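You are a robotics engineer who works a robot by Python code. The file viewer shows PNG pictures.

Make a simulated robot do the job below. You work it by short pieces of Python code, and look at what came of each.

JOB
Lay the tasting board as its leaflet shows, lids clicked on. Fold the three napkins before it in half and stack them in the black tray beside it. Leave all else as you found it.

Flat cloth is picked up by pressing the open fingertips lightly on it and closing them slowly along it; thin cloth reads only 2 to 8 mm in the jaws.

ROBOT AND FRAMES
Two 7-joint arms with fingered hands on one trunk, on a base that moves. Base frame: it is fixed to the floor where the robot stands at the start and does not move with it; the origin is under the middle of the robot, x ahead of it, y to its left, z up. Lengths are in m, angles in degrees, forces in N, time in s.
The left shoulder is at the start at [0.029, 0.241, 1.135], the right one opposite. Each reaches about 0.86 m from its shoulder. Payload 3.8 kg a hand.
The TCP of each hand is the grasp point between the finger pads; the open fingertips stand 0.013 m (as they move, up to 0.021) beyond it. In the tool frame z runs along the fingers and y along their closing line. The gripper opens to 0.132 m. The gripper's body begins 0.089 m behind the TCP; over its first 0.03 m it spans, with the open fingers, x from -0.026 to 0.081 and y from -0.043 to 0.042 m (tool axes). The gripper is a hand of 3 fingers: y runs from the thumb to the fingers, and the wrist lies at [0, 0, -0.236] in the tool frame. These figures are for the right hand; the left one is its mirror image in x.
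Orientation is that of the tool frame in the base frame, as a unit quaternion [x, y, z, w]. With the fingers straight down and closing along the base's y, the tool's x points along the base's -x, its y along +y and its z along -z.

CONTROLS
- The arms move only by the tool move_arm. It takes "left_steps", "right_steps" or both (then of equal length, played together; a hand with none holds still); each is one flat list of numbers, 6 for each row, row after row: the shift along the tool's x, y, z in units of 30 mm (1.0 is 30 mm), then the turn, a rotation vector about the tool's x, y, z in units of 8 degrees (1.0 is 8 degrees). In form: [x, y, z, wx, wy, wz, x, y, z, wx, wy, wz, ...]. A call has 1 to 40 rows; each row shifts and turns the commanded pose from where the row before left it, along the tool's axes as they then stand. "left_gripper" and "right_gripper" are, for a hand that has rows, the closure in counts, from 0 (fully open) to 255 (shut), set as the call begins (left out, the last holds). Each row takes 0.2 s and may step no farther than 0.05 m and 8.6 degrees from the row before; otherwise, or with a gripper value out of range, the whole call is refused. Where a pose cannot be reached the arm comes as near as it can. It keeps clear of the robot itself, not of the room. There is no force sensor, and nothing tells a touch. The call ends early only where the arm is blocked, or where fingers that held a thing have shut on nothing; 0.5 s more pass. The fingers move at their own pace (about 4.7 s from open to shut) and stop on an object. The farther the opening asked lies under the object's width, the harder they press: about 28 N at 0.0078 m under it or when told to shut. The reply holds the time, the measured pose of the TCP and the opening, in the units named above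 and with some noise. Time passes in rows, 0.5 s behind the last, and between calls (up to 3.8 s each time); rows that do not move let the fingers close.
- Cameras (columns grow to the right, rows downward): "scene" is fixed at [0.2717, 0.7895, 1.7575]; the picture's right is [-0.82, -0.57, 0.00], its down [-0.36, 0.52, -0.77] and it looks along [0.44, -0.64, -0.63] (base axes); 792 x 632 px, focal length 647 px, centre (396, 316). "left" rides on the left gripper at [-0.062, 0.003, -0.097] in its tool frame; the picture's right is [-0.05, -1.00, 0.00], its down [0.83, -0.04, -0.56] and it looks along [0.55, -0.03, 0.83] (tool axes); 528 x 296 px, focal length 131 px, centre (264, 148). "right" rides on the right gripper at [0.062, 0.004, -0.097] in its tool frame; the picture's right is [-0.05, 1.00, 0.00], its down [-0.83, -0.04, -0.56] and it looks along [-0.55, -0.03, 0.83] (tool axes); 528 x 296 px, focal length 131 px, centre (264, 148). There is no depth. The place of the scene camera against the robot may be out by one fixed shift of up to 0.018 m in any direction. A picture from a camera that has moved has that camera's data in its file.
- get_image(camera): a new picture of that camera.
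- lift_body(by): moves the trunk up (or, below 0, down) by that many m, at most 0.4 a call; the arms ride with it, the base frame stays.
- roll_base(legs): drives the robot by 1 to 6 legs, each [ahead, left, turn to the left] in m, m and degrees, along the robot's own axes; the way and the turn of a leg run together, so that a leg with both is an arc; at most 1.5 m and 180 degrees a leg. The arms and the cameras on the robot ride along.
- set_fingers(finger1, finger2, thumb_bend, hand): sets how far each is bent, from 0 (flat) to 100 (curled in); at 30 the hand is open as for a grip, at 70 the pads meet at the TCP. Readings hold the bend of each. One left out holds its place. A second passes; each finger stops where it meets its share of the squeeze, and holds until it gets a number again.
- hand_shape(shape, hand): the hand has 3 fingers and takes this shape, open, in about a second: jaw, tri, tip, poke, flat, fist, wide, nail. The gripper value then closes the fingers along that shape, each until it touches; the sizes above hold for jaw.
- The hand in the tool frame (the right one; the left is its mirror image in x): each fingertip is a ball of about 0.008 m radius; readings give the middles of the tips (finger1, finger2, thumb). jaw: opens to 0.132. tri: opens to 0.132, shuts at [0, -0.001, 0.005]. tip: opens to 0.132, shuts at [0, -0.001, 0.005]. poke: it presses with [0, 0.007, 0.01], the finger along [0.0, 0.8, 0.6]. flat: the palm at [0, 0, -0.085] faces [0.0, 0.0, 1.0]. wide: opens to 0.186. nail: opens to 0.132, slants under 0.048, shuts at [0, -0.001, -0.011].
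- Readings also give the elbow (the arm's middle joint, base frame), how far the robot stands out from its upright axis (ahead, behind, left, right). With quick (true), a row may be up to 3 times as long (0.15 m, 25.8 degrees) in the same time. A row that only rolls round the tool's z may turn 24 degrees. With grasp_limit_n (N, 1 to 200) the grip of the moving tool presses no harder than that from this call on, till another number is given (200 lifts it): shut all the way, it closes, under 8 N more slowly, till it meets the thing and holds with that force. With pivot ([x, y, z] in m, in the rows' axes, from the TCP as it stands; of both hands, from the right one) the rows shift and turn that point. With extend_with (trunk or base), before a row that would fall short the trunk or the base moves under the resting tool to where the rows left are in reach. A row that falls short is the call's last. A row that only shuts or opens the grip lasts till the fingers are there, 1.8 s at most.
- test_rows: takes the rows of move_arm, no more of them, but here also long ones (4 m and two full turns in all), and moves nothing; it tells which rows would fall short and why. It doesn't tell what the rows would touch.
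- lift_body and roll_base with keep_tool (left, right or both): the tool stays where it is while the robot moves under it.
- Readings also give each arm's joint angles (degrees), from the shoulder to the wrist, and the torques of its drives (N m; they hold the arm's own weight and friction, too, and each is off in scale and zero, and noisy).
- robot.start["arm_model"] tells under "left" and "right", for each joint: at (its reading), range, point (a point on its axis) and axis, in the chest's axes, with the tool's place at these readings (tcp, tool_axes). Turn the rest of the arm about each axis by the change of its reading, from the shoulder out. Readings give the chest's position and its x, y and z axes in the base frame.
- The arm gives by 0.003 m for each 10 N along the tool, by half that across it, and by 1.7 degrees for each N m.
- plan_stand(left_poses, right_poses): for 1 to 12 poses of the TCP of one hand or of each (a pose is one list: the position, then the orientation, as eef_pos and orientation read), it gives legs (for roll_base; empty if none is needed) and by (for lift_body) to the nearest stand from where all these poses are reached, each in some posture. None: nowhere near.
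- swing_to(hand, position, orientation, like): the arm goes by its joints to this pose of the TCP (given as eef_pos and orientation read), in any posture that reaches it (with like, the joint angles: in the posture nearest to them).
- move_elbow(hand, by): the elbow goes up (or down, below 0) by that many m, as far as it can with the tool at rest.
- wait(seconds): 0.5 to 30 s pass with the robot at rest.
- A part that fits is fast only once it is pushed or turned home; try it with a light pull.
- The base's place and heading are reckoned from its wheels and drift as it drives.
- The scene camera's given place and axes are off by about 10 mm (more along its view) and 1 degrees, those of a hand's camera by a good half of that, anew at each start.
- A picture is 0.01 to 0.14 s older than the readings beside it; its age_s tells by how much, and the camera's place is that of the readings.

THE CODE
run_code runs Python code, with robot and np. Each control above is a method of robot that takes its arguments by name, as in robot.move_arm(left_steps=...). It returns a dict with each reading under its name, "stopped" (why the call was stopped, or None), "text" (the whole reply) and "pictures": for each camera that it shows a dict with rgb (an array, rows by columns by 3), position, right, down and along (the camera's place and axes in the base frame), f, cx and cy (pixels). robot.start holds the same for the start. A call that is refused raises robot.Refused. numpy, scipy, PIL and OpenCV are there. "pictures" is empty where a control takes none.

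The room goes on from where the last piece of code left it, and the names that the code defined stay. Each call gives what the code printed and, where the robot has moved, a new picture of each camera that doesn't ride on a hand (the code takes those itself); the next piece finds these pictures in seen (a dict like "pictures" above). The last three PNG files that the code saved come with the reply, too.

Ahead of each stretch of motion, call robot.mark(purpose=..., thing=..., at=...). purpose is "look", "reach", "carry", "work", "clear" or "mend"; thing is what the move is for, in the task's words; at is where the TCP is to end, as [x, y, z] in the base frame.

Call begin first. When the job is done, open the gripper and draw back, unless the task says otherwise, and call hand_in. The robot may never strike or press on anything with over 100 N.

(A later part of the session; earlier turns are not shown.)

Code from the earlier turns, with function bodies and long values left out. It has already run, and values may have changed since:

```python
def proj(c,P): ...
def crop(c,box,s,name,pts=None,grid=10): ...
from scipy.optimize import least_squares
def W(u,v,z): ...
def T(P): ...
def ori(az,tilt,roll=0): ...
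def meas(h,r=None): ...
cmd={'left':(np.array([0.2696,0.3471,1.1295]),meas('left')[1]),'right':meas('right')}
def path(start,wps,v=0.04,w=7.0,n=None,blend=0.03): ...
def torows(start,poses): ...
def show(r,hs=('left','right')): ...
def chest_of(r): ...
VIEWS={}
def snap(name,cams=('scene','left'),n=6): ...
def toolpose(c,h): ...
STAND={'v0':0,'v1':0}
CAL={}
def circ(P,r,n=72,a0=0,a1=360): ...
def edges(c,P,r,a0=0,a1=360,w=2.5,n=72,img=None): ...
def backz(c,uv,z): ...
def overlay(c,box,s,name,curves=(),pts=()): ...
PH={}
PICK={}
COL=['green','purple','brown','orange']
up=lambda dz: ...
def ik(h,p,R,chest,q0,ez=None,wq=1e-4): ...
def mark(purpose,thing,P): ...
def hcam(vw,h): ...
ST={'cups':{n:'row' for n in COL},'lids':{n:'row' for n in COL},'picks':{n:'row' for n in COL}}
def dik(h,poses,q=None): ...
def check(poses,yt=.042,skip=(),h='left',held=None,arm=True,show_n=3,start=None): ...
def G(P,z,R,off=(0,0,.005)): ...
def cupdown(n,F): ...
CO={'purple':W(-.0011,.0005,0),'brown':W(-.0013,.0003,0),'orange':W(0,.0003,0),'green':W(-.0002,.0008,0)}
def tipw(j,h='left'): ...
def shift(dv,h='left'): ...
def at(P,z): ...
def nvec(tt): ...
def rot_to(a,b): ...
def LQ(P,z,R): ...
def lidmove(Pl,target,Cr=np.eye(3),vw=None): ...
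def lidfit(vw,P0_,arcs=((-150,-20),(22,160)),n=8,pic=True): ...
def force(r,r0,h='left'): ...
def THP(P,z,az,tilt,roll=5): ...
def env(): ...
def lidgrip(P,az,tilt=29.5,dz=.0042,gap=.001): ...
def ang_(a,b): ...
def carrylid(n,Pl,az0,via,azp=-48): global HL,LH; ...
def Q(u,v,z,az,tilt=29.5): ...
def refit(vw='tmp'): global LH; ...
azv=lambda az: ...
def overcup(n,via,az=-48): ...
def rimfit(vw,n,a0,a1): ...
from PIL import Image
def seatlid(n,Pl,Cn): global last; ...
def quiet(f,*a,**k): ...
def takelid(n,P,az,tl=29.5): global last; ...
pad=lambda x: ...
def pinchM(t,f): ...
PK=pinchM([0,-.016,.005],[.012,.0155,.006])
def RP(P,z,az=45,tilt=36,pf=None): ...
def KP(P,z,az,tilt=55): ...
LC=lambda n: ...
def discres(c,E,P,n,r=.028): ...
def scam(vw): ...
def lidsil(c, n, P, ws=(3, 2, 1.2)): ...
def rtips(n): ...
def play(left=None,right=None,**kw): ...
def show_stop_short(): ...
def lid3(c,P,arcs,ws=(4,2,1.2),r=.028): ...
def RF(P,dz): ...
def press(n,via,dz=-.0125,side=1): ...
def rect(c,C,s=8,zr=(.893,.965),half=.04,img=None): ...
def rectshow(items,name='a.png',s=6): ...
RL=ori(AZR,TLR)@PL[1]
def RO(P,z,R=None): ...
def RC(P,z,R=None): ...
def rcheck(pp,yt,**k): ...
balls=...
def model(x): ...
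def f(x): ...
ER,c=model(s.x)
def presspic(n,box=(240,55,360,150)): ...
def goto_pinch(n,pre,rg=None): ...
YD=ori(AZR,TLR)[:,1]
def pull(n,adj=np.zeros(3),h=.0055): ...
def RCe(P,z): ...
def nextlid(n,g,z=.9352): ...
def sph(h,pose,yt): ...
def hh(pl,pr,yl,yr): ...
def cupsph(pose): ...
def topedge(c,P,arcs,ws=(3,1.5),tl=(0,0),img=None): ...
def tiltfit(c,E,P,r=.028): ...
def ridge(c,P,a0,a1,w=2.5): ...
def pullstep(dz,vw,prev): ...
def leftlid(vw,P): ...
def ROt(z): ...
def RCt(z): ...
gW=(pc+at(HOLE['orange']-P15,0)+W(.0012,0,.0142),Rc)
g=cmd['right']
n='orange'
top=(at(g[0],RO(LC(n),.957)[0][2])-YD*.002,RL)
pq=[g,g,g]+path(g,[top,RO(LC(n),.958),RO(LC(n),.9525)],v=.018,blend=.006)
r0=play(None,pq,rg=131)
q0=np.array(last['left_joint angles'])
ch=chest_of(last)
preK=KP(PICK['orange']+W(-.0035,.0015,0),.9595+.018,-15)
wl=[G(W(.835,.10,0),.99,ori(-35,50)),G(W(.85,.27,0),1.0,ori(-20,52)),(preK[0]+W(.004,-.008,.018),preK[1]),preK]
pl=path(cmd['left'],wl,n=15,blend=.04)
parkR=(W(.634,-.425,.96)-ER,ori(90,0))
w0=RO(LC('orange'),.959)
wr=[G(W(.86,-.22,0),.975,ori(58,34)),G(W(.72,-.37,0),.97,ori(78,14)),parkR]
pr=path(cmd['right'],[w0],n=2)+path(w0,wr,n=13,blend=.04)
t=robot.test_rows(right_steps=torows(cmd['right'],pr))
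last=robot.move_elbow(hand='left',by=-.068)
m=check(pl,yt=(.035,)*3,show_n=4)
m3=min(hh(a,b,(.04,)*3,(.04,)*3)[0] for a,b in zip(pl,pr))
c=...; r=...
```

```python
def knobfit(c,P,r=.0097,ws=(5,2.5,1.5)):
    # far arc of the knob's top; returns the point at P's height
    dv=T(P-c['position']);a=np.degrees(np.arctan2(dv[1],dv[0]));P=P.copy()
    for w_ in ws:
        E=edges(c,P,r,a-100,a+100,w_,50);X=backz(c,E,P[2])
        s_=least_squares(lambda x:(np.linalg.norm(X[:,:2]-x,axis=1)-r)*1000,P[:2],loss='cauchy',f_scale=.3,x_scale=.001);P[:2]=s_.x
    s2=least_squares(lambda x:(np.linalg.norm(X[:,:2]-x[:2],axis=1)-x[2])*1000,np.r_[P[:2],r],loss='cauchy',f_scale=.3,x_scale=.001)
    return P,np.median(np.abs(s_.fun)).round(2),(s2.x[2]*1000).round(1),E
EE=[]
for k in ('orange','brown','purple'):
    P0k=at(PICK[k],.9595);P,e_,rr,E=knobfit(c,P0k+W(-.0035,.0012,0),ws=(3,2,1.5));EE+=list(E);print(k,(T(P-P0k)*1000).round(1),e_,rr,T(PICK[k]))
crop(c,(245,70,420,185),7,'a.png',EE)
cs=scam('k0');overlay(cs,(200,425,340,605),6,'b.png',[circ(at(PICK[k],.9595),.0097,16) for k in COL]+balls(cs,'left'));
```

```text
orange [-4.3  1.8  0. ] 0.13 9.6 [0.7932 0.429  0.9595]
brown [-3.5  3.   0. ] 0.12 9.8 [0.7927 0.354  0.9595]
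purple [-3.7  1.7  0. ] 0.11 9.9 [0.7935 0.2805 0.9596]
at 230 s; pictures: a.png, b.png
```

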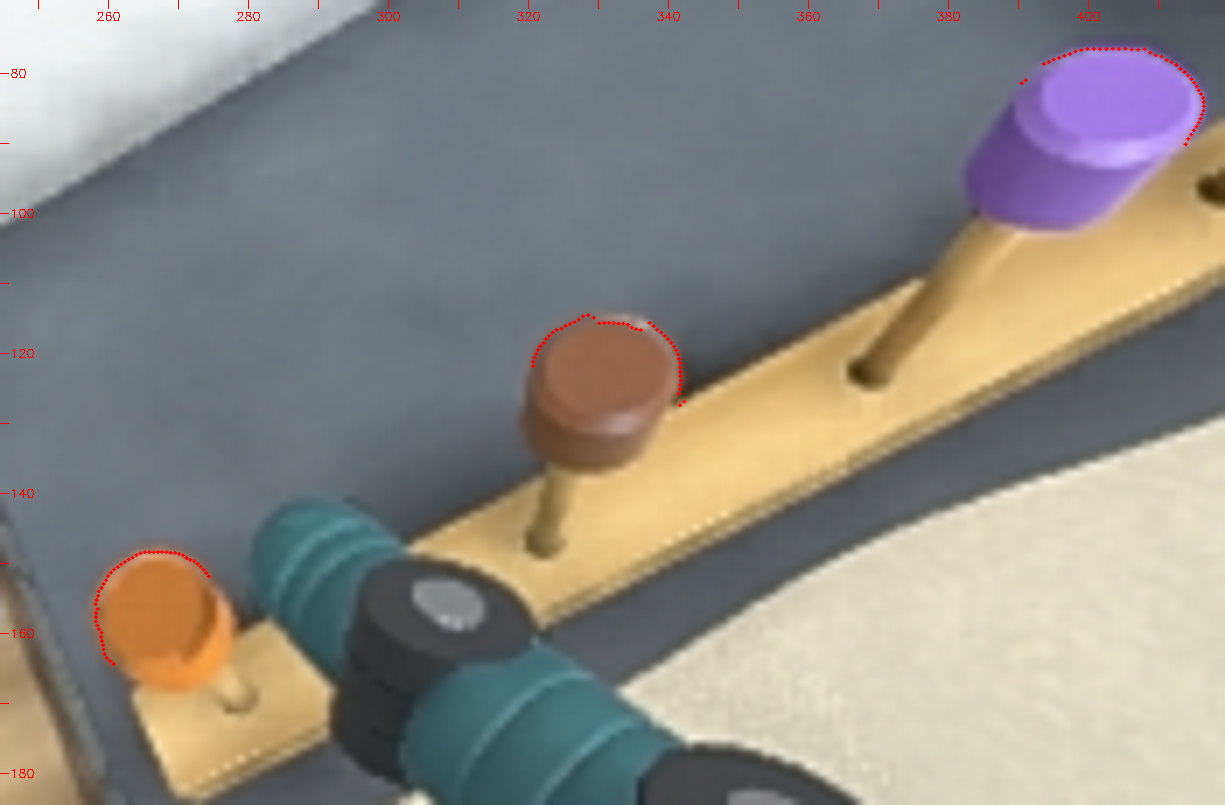

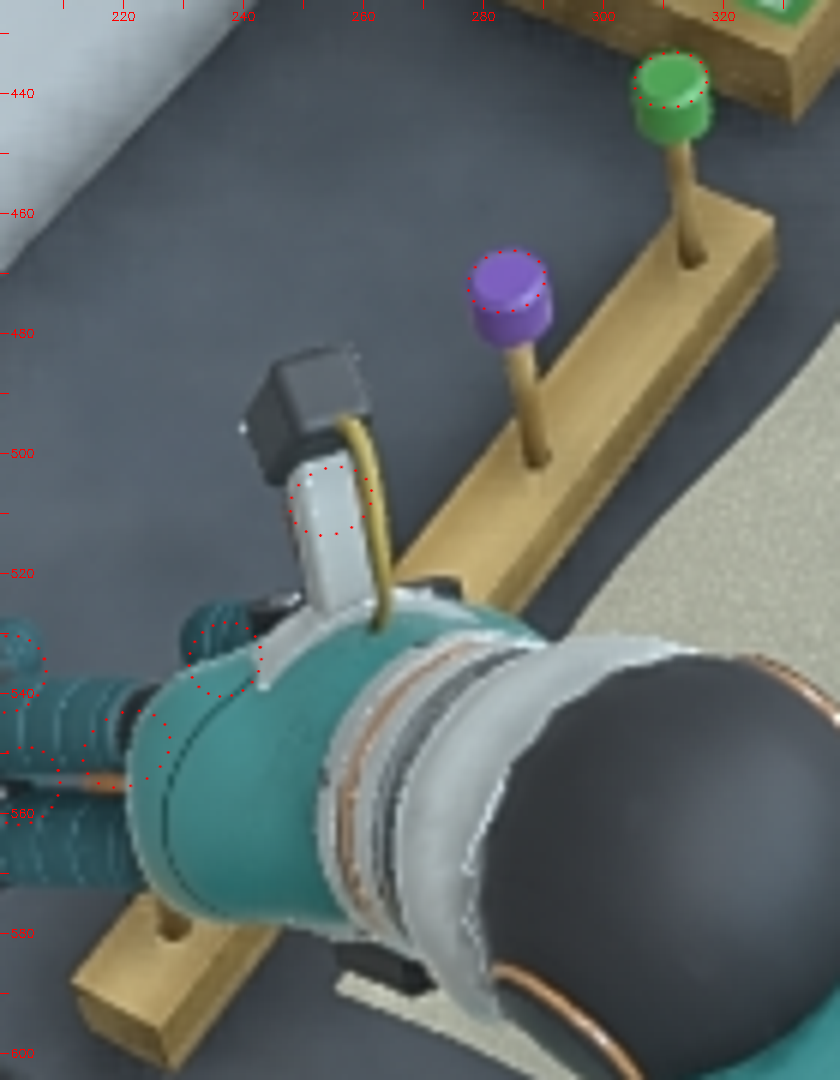

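```python
def lerr(): return meas('left')[0]-cmd['left'][0]
def kdown(n,P,az=-15,tl=55):
    g=KP(P,.9523,az,tl);g=(g[0]-lerr(),g[1])
    pp=path(cmd['left'],[(g[0]+up(.012),g[1]),g],n=4,blend=.006);check(pp,yt=(.025,)*3,arm=False,show_n=4);play(pp)
    vw='k1_'+n;snap(vw,('left',),n=8);STAND[vw]=1;c=hcam(vw,'left');P2,e_,rr,E=knobfit(c,P,ws=(3,2,1.5))
    t=np.array([tipw(1),tipw(2)]);print('knob - tips middle',(T(P2-t.mean(0))*1000).round(1),e_,rr,'tip dz',((t[:,2]-.9595)*1000).round(1))
    overlay(c,(215,110,315,190),10,'a.png',[circ(P2,.0097,16)]+balls(c,'left'));return P2
P,e_,rr,E=knobfit(c,at(PICK['orange'],.9595)+W(-.004,.002,0),ws=(3,2,1.5))
Pk=kdown('orange',P)
```

```text
clear 4 rows [(7, 'knoborange', 3), (14, 'stickorange', 3), (34, 'knobbrown', 3), (41, 'stickbrown', 3)]
t 230.9 stopped: None
left uvz [0.7878 0.4285 0.9603] err mm [-1.4  0.4  0.8] deg 0.33 open 0.0325 bend [61.0, 61.0, 60.0] 
   q [-10.4, 67.0, 40.8, 110.9, -94.4, 50.3, -124.5] elbow [0.307 0.458 1.026]
knob - tips middle [-0.7  0.4  6.7] 0.19 9.0 tip dz [-4.  -9.4]
at 231 s; pictures: scene, a.png
```

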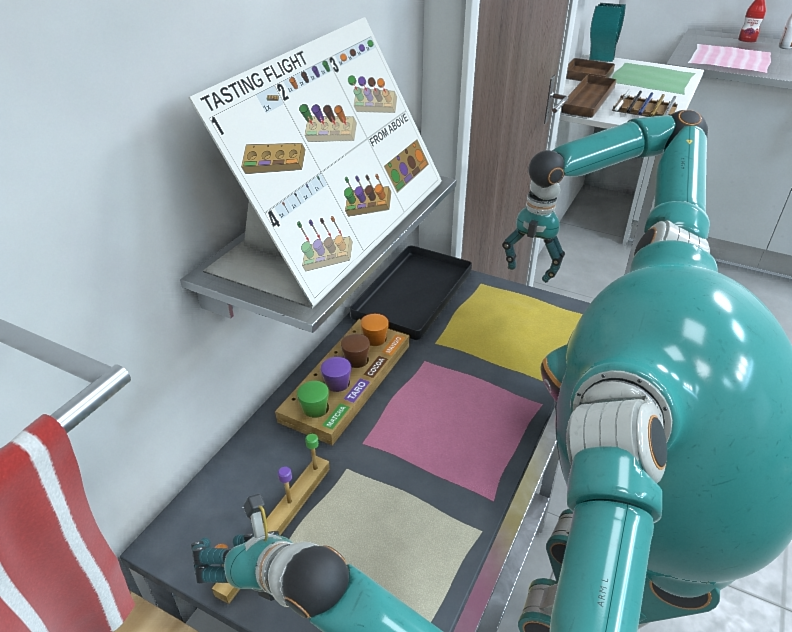

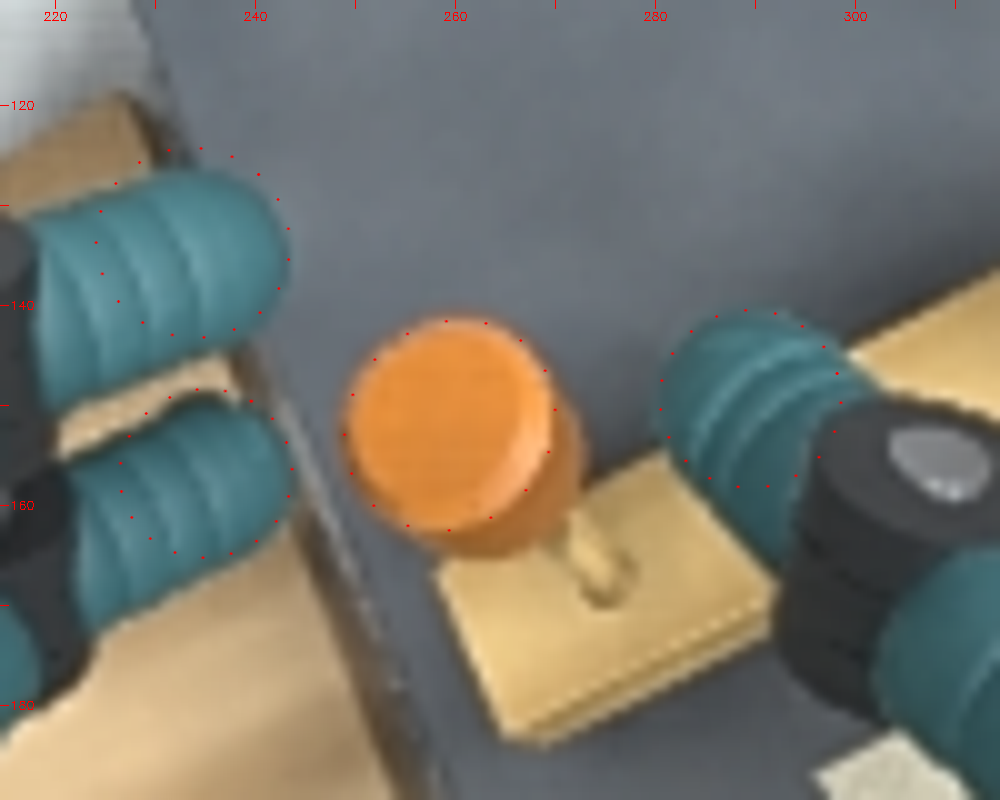

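```python
def kgrab(n,adj=np.zeros(3)):
    g=shift(adj);r=play([g]*3,lg=231,grasp_limit_n=8);print(r['left_fingertips'])
    vw='k2_'+n;snap(vw,('left',),n=8);STAND[vw]=1
    A=[crop(VIEWS[v_+n]['left'],(225,115,305,190),9,'a.png') for v_ in ('k1_','k2_')];Image.fromarray(np.hstack(A)).save('a.png');return g
gK=kgrab('orange',W(-.0005,.0003,0))
```

```text
t 233.0 stopped: stopped in row 3 (left hand): the held thing left the tool; the commanded pose is now the measured one
left uvz [0.7872 0.4292 0.9596] err mm [-1.5  0.8  0.1] deg 0.33 open 0.0112 bend [67.0, 66.0, 67.0] 
   q [-10.5, 66.8, 40.8, 110.9, -94.3, 50.3, -124.6] elbow [0.307 0.457 1.026]
time: 233.0
left_eef_pos: [0.7353, 0.513, 0.9596]
left_orientation: [0.22, 0.858, 0.065, 0.46]
left_opening: 0.0112
left_shape: jaw
left_bend: [67.0, 66.0, 67.0]
left_fingertips: [[-0.0118, 0.0142, 0.0051], [0.0121, 0.0143, 0.0044], [-0.0001, -0.0155, 0.0037]]
left_joint angles: [-10.5, 66.8, 40.8, 110.9, -94.3, 50.3, -124.6]
left_joint torques: [1.29, 11.93, 5.27, 0.9, 0.17, -1.06, -0.03]
left_elbow: [0.2549, 0.4878, 1.026]
right_eef_pos: [0.6819, -0.3525, 0.9558]
right_orientation: [0.744, -0.668, -0.001, -0.002]
right_opening: 0.064
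right_shape: jaw
right_bend: [51.0, 51.0, 51.0]
right_fingertips: [[0.0119, 0.0402, 0.0051], [-0.0114, 0.0403, 0.0051], [0.0002, -0.0412, 0.0041]]
right_joint angles: [43.2, 110.9, -17.0, 135.4, 108.1, -80.0, -130.7]
right_joint torques: [6.97, 10.01, 2.23, -2.0, -0.01, 0.43, -0.41]
right_elbow: [0.491, -0.58, 1.2339]
left joints allow a turn about the tool's z of: [40.0, -300.0]
trunk travel left (down, up): [-0.426, 0.055]
robot x, y, heading: [0.3242, -0.0529, 6.1]
stands out: [0.5, 0.28, 0.63, 0.62]
chest position: [0.3476, -0.0521, 1.1296]
chest axes: [[0.9355, 0.1006, -0.3388], [-0.1069, 0.9943, 0.0], [0.3369, 0.0362, 0.9409]]
stopped in row 3 (left hand): the held thing left the tool; the commanded pose is now the measured one
[[-0.0118, 0.0142, 0.0051], [0.0121, 0.0143, 0.0044], [-0.0001, -0.0155, 0.0037]]
at 233 s; pictures: scene, a.png
```

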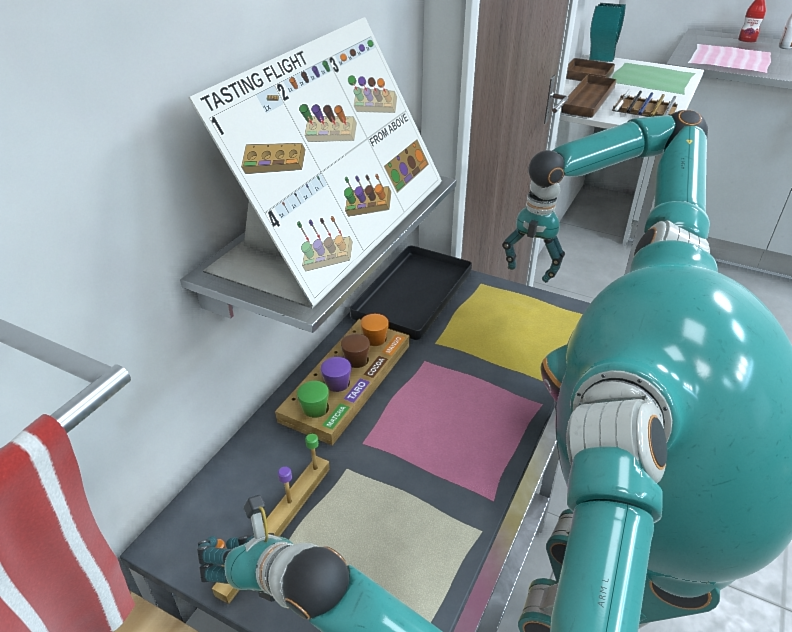

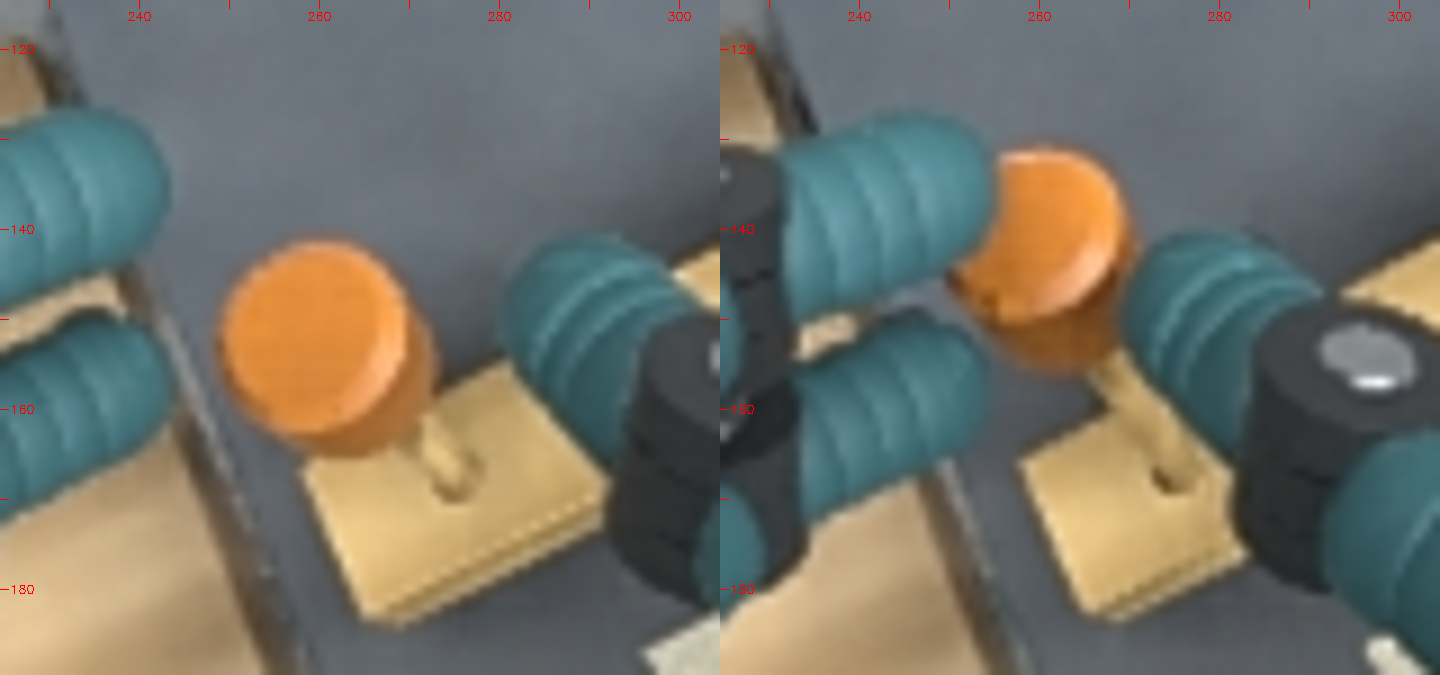

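```python
d=snap('k3',('left',),n=12);STAND['k3']=1;c=hcam('k3','left')
Ek=np.array([[255.5,132],[259,130.6],[263.5,131.3],[267.3,133.8],[269.5,137.5]])
P=at(Pk+azv(-15)*.009,.959)
for w_ in (2,1.2):
    E=edges(c,P,.0097,-85,20,w_,30);X=backz(c,E,P[2]);s_=least_squares(lambda x:(np.linalg.norm(X[:,:2]-x,axis=1)-.0097)*1000,P[:2],loss='cauchy',f_scale=.3,x_scale=.001);P[:2]=s_.x
dv=P-Pk;print('moved',(T(dv)*1000).round(1),'fwd',(dv@azv(-15)*1000).round(1),'side',(dv@azv(75)*1000).round(1),np.median(np.abs(s_.fun)))
Pb=at(Pk,.873);ax=(P-Pb)/np.linalg.norm(P-Pb)
overlay(c,(230,115,300,180),14,'a.png',[circ(P,.0097,24),circ(P-ax*.014,.0097,24),np.array([P-ax*t for t in np.linspace(0,.078,14)])]+balls(c,'left'));Plean=P.copy()
```

```text
moved [ 8.8 -3.6 -0.5] fwd 9.4 side -1.2 0.09645344212787232
at 233 s; pictures: a.png
```

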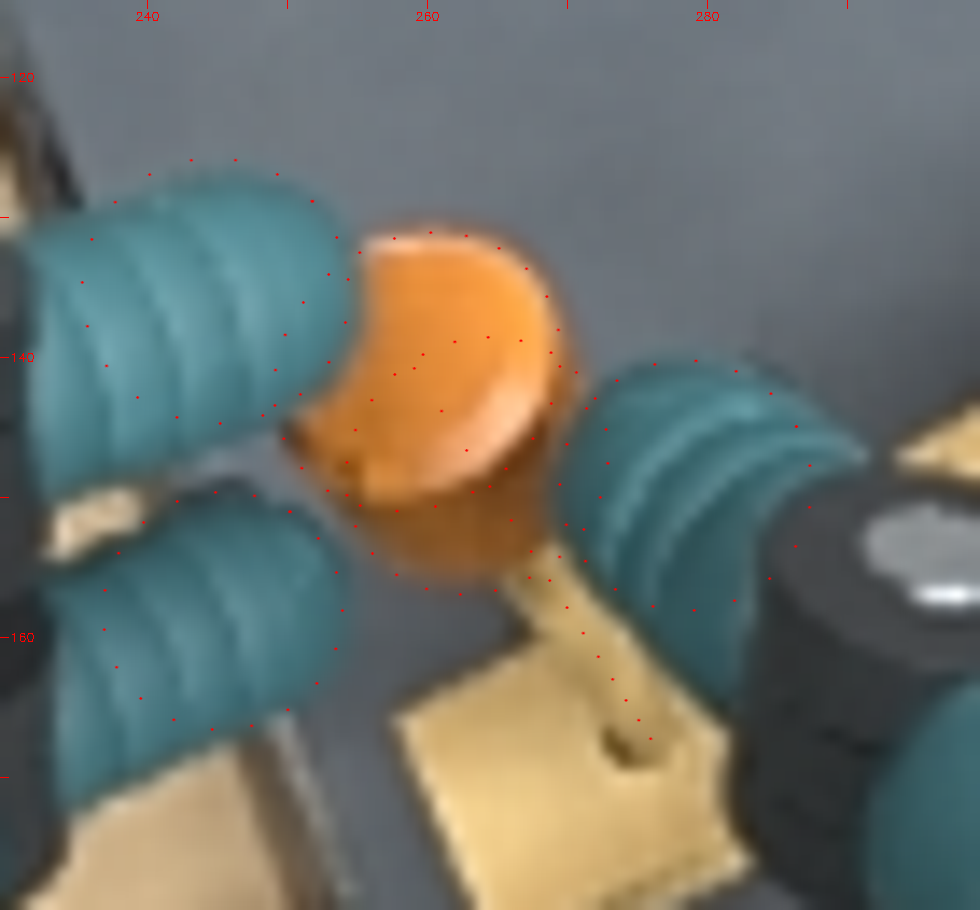

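```python
KOFF=np.array([0,-.0012,.0048])   # knob centre in the tool frame, three-tip cradle
def K3(C,az=-15,tl=58): R=ori(az,tl);return (C-R@KOFF,R)
Ck=Plean-ax*.0072;g=K3(Ck,-15,52);g=(g[0]-W(-.0015,.0006,.0004),g[1])
def kgap(pose,top,ax,yt):
    o=[]
    for t in ([-.012,yt[0],.005],[.012,yt[1],.005],[0,-yt[2],.004]):
        q=pose[0]+pose[1]@np.array(t)-top;h=q@ax;rr=np.linalg.norm(q-h*ax);o.append(round((np.hypot(max(rr-.0097,0),max(h,-.014-h,0))-.008)*1000,1))
    return o
pp=path(cmd['left'],[g],n=4);e0=W(-.0015,.0006,.0004)
for x in pp: print(kgap((x[0]+e0,x[1]),Plean,ax,(.0205,.0205,.0215)))
mark('mend','orange pick',g[0])
r=play([cmd['left']]+pp,lg=205);print(r['left_fingertips'],kgap(meas('left'),Plean,ax,[abs(t[1]) for t in r['left_fingertips']]))
snap('k1_orange',('left',),n=8);c=hcam('k1_orange','left');overlay(c,(225,115,305,185),12,'a.png',[circ(Plean,.0097,24),circ(Plean-ax*.014,.0097,24)]+balls(c,'left'));
```

```text
[np.float64(5.6), np.float64(7.3), np.float64(5.0)]
[np.float64(4.5), np.float64(6.5), np.float64(3.9)]
[np.float64(4.7), np.float64(5.5), np.float64(3.0)]
[np.float64(5.3), np.float64(5.3), np.float64(2.6)]
t 234.9 stopped: None
left uvz [0.7944 0.4285 0.9545] err mm [-0.2 -0.4  0.1] deg 0.26 open 0.0253 bend [62.0, 62.0, 62.0] 
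   q [-8.0, 69.7, 38.5, 107.7, -92.1, 53.2, -104.5] elbow [0.323 0.462 1.035]
[[-0.0118, 0.0211, 0.0052], [0.0119, 0.0211, 0.0044], [-0.0003, -0.0221, 0.005]] [np.float64(5.8), np.float64(5.0), np.float64(3.8)]
at 235 s; pictures: scene, a.png
```

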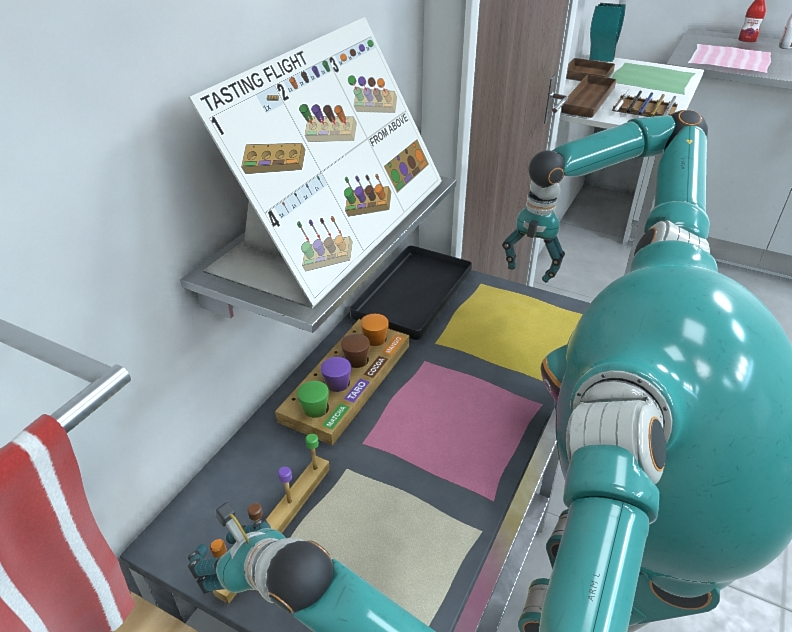

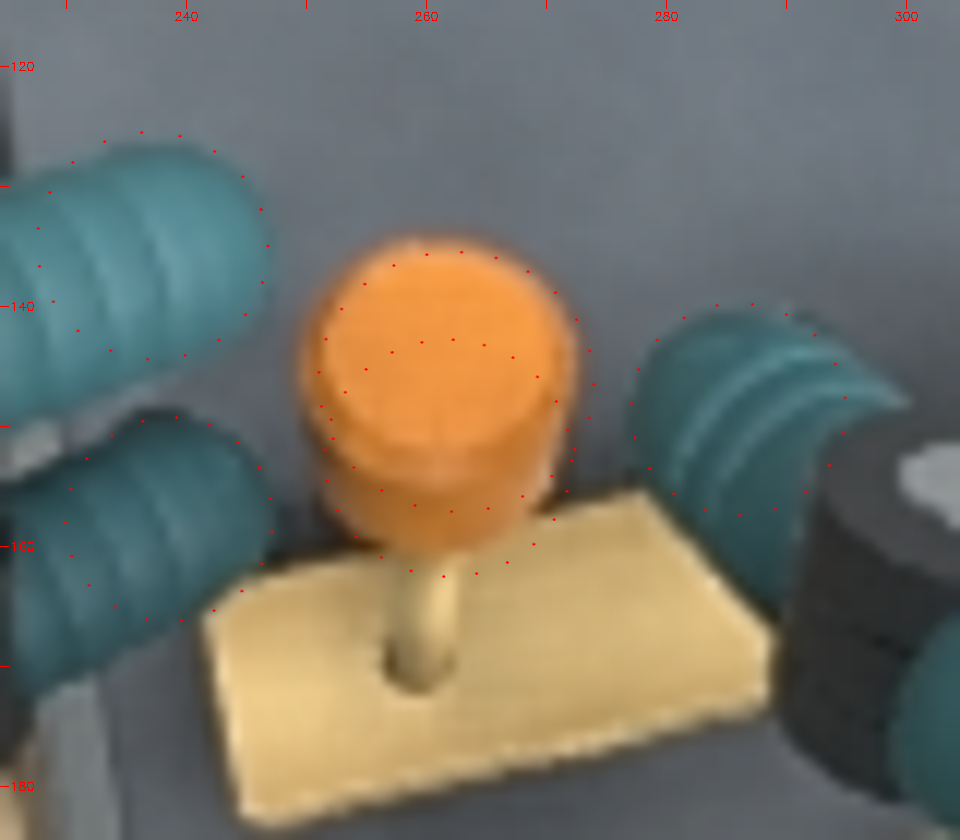

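```python
gK=kgrab('orange',azv(75)*.002+azv(-15)*.0005)
```

```text
t 235.9 stopped: None
left uvz [0.7956 0.4308 0.9547] err mm [-0.   0.1  0.3] deg 0.27 open 0.0135 bend [68.0, 65.0, 66.0] 
   q [-7.8, 69.8, 38.4, 107.2, -91.9, 53.2, -105.0] elbow [0.324 0.462 1.035]
[[-0.0121, 0.0117, 0.0039], [0.0129, 0.0163, 0.0049], [0.0004, -0.0149, 0.0046]]
at 236 s; pictures: scene, a.png
```

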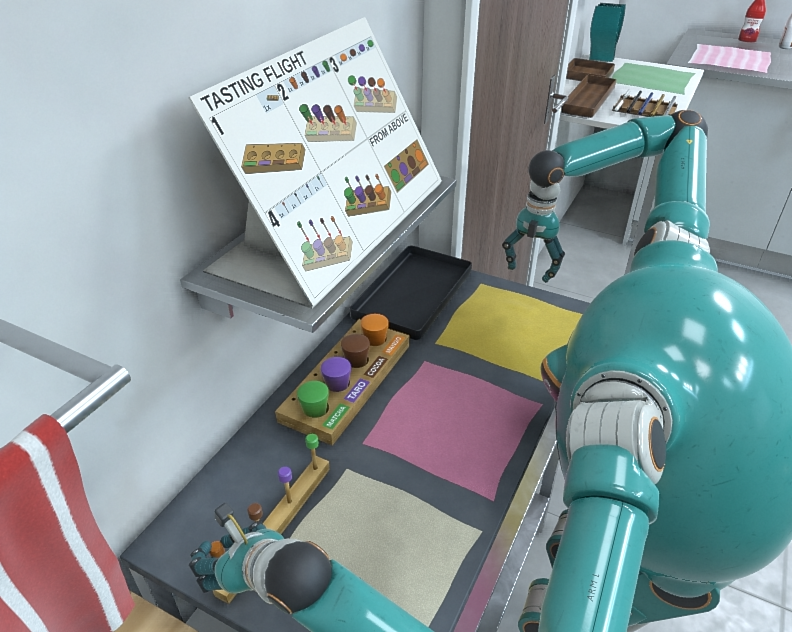

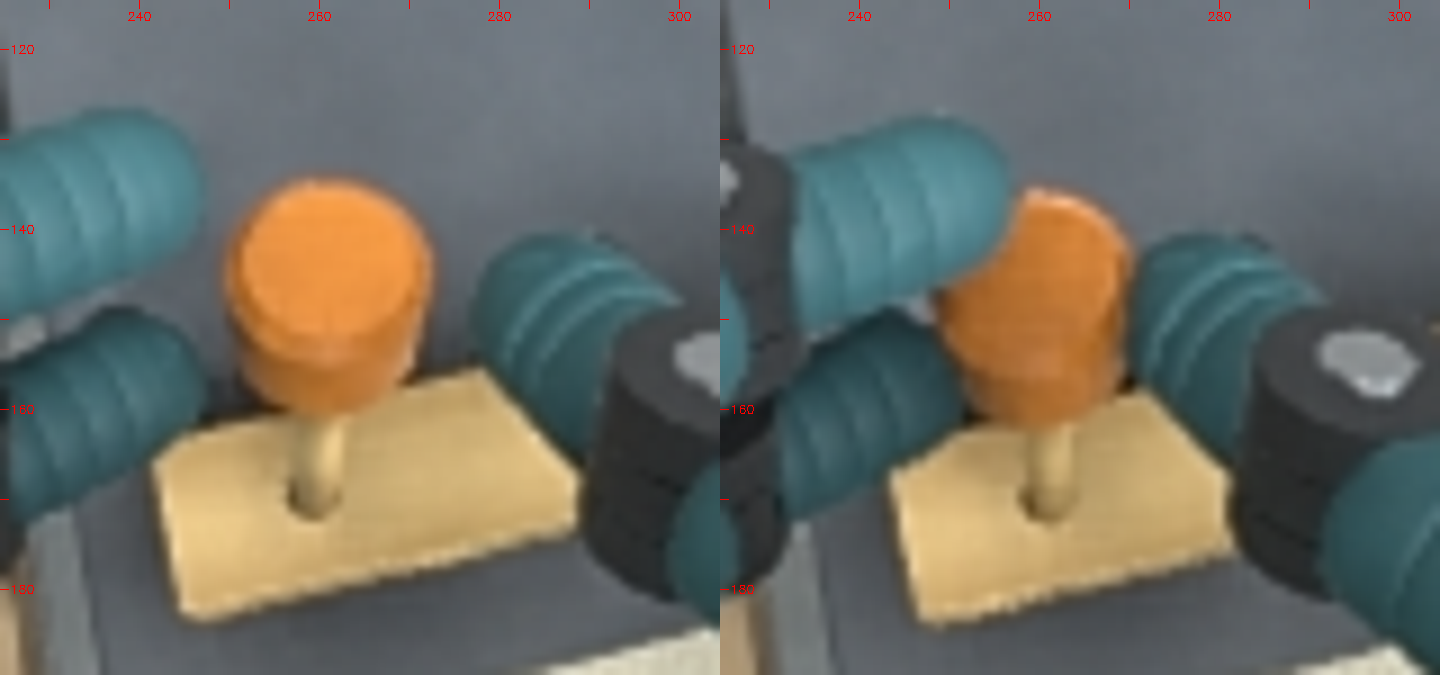

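```python
mark('carry','orange pick',at(PH['orange'],.96))
r=play(path(cmd['left'],[shift(ax*.007)],n=3));print(r['left_fingertips'])
snap('k4',('left',),n=8);STAND['k4']=1
Image.fromarray(np.hstack([crop(VIEWS[v_]['left'],(225,115,305,190),9,'a.png') for v_ in ('k2_orange','k4')])).save('a.png')
```

```text
t 237.0 stopped: None
left uvz [0.7961 0.4308 0.9617] err mm [-0.2  0.4  0.3] deg 0.39 open 0.0135 bend [67.0, 67.0, 66.0] 
   q [-7.7, 70.4, 39.1, 107.2, -91.5, 53.8, -104.5] elbow [0.325 0.463 1.038]
[[-0.0121, 0.0129, 0.0052], [0.0123, 0.0134, 0.0041], [0.0, -0.0142, 0.0034]]
at 237 s; pictures: scene, a.png
```

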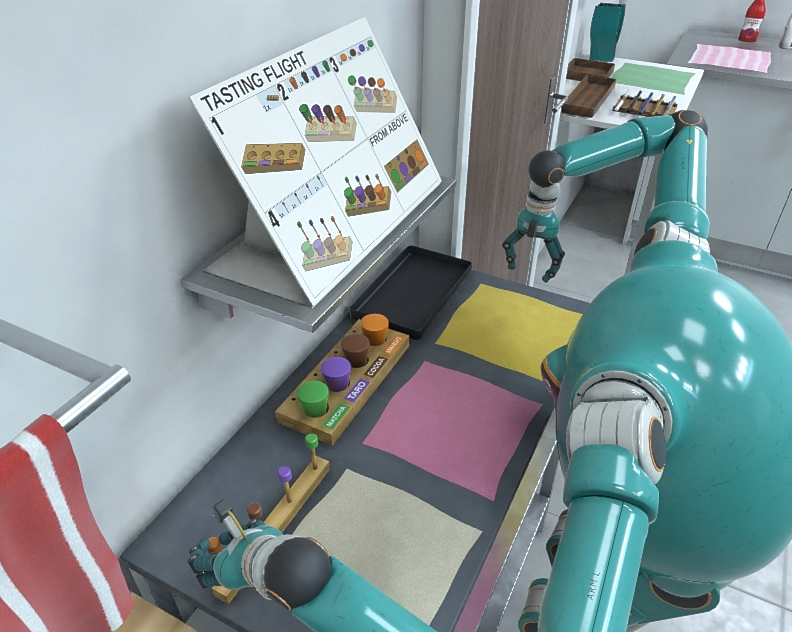

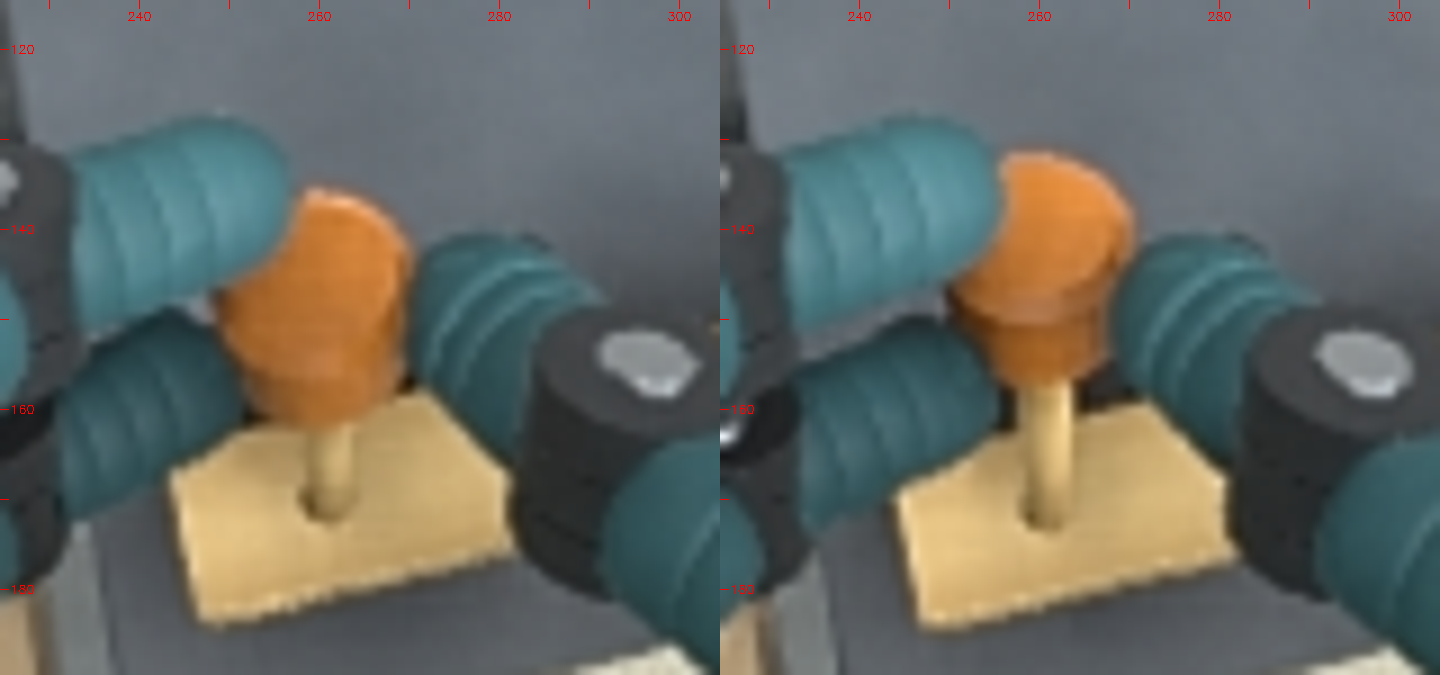

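```python
d=snap('k4',('left','scene'),n=16)
A=[crop(VIEWS[v_]['left'],(240,124,282,178),14,'a.png',grid=5) for v_ in ('k1_orange','k2_orange','k4')];Image.fromarray(np.hstack(A)).save('a.png')
crop(d['scene'],(185,490,275,605),9,'b.png');print(last['left_fingertips'])
```

```text
[[-0.0121, 0.0129, 0.0052], [0.0123, 0.0134, 0.0041], [0.0, -0.0142, 0.0034]]
at 237 s; pictures: a.png, b.png
```

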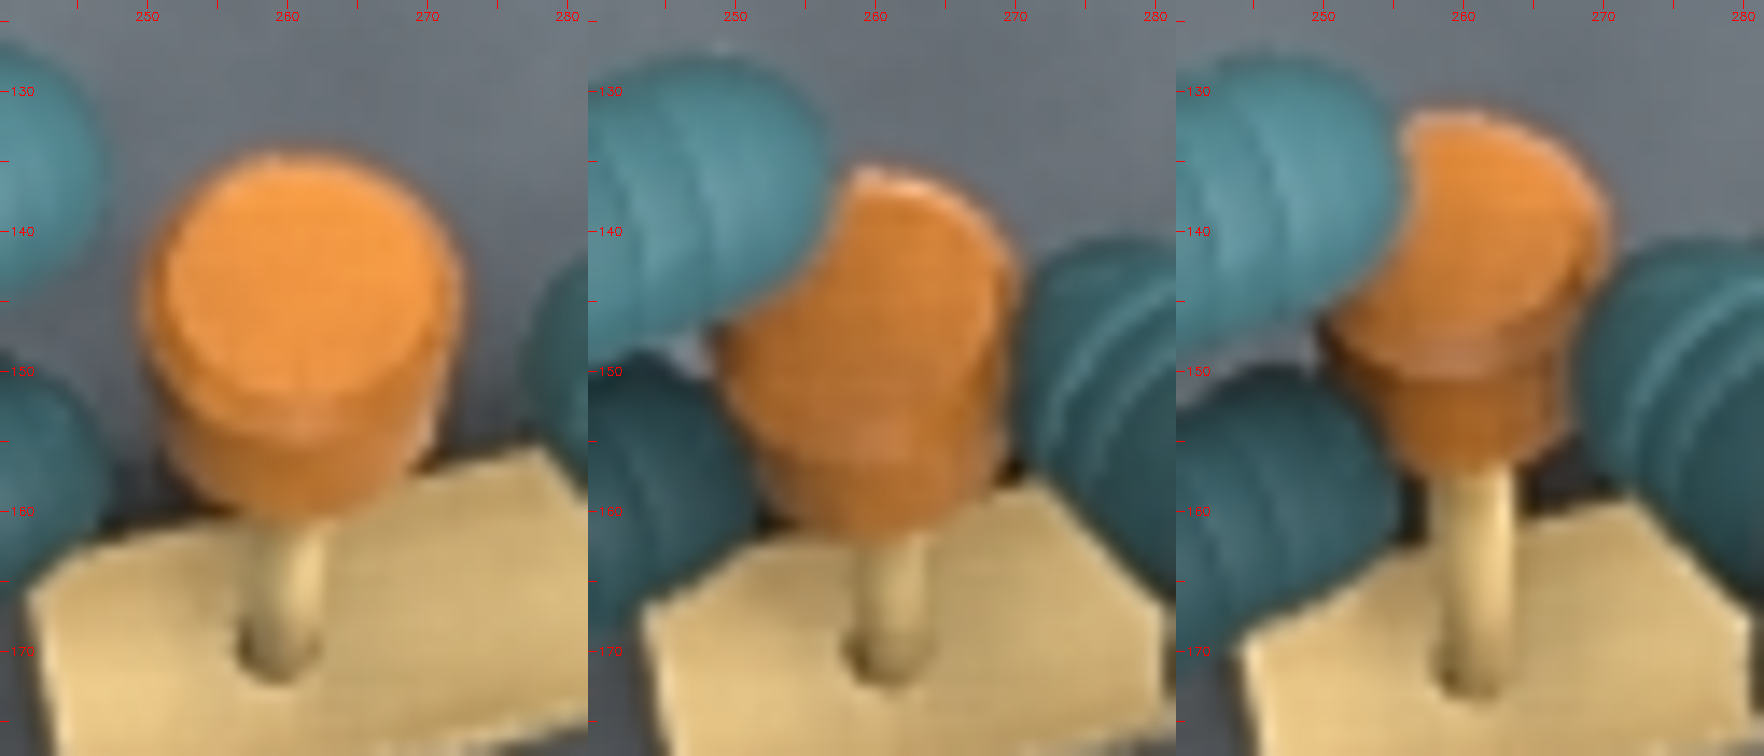

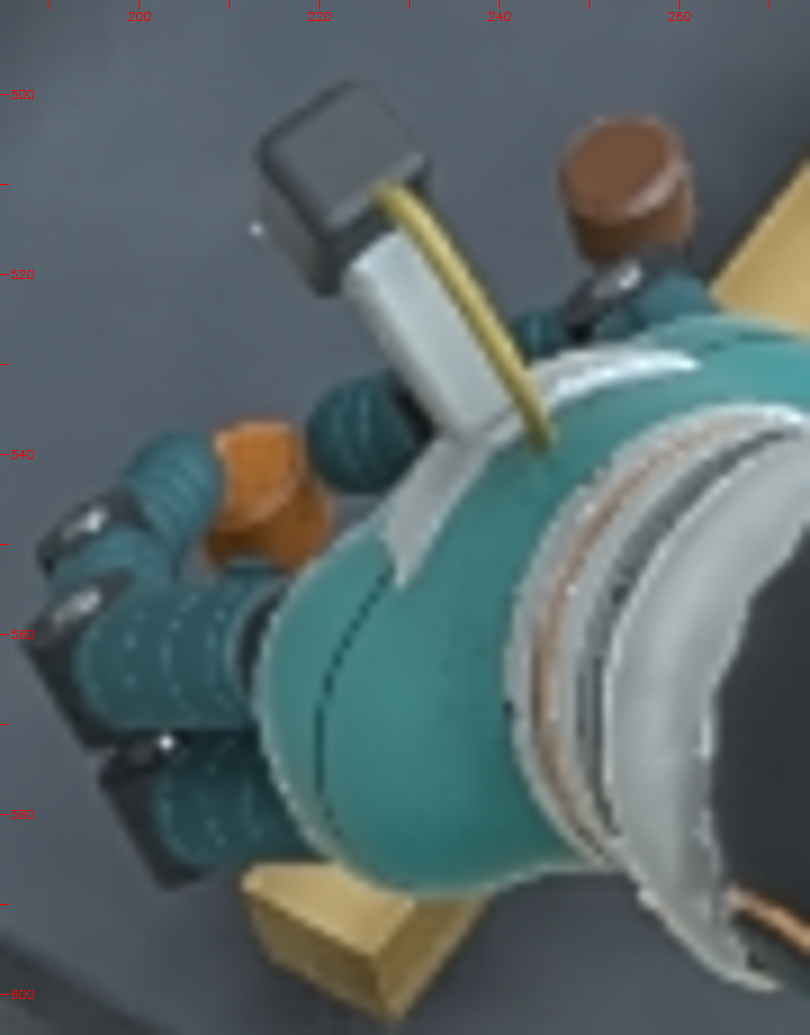

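```python
cs=scam('k4');cl=hcam('k4','left');p,R=toolpose(VIEWS['k4']['left'],'left');tp=np.array(last['left_fingertips'])
EL=W(.004,-.002,0)
for j,t in enumerate(tp): print(j,proj(cs,p+EL+R@t).round(1),T(p+EL+R@t).round(4))
cl2=dict(cl);cl2['position']=cl['position']+EL
def tri2(cs_,uvs):
    A=np.zeros((3,3));b=np.zeros(3)
    for c_,uv in zip(cs_,uvs):
        dd=c_['along']+c_['right']*(uv[0]-c_['cx'])/c_['f']+c_['down']*(uv[1]-c_['cy'])/c_['f'];dd/=np.linalg.norm(dd);M=np.eye(3)-np.outer(dd,dd);A+=M;b+=M@c_['position']
    X=np.linalg.solve(A,b);return X,[(proj(c_,X)-uv).round(1) for c_,uv in zip(cs_,uvs)]
X,e_=tri2([cs,cl2],[(213.3,542.3),(260.3,140)]);print('knob top',T(X).round(4),e_)
X2,e_=tri2([cs,cl2],[(225.2,537.8),(277.5,149.5)]);print('thumb',T(X2).round(4),e_)
X3,e_=tri2([cs,cl2],[(204,543),(246.5,136.5)]);print('f1',T(X3).round(4),e_)
bl=[b+EL for b in balls(cs,'left')];overlay(cs,(185,500,275,575),12,'a.png',bl+[circ(at(PICK['brown'],.9595),.0097,16),circ(X,.0097,16)]);
```

```text
0 [202.3 544.8] [0.8149 0.4386 0.9679]
1 [211.2 559.8] [0.7997 0.4433 0.9493]
2 [223.7 539.2] [0.7994 0.4148 0.9593]
knob top [0.8093 0.4266 0.9614] [array([-1.1, -0.1]), array([1. , 1.2])]
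thumb [0.798  0.4139 0.9621] [array([-0.6,  0.2]), array([0.9, 0.4])]
f1 [0.8103 0.4385 0.9754] [array([-0., -0.]), array([0. , 0.1])]
at 237 s; pictures: a.png
```

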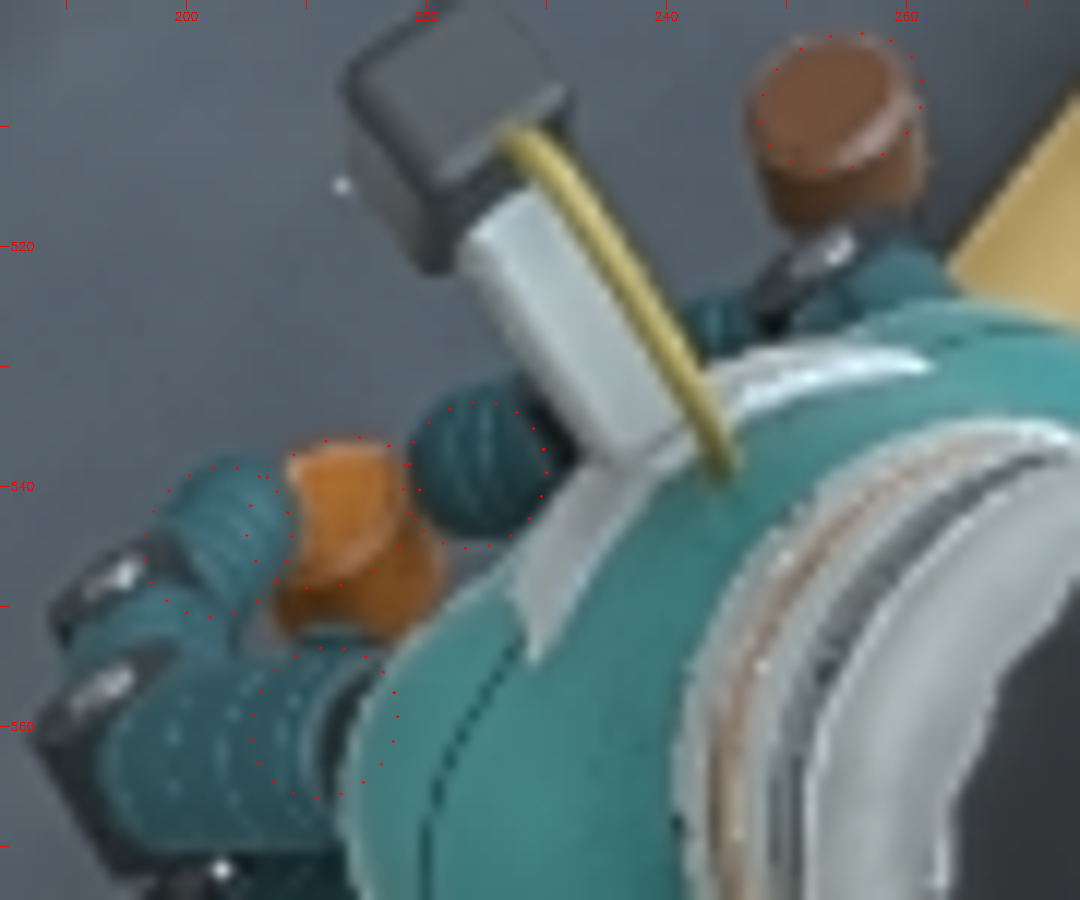

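```python
print('KOFF',KOFF,'PK',PK,'EL',EL)
snap('z0',('scene','left'),n=8);STAND['z0']=1
c=hcam('z0','left');s=scam('z0')
Image.fromarray(VIEWS['z0']['scene']['rgb']).save('c.png')
top=W(0.8093,0.4266,0.961)
uv=proj(s,top);print(uv)
x,y=int(uv[0]),int(uv[1])
crop(s,(x-55,y-50,x+55,y+60),8,'b.png')
crop(c,(200,90,330,220),8,'a.png')
```

```text
KOFF [ 0.     -0.0012  0.0048] PK (array([ 0.006 , -0.0003,  0.0055]), array([[ 0.9345, -0.3558, -0.0055],
       [ 0.3558,  0.9341,  0.0297],
       [-0.0055, -0.0297,  0.9995]])) EL [ 0.0042 -0.0015  0.    ]
[212.2591 542.3481]
at 237 s; pictures: c.png, b.png, a.png
```

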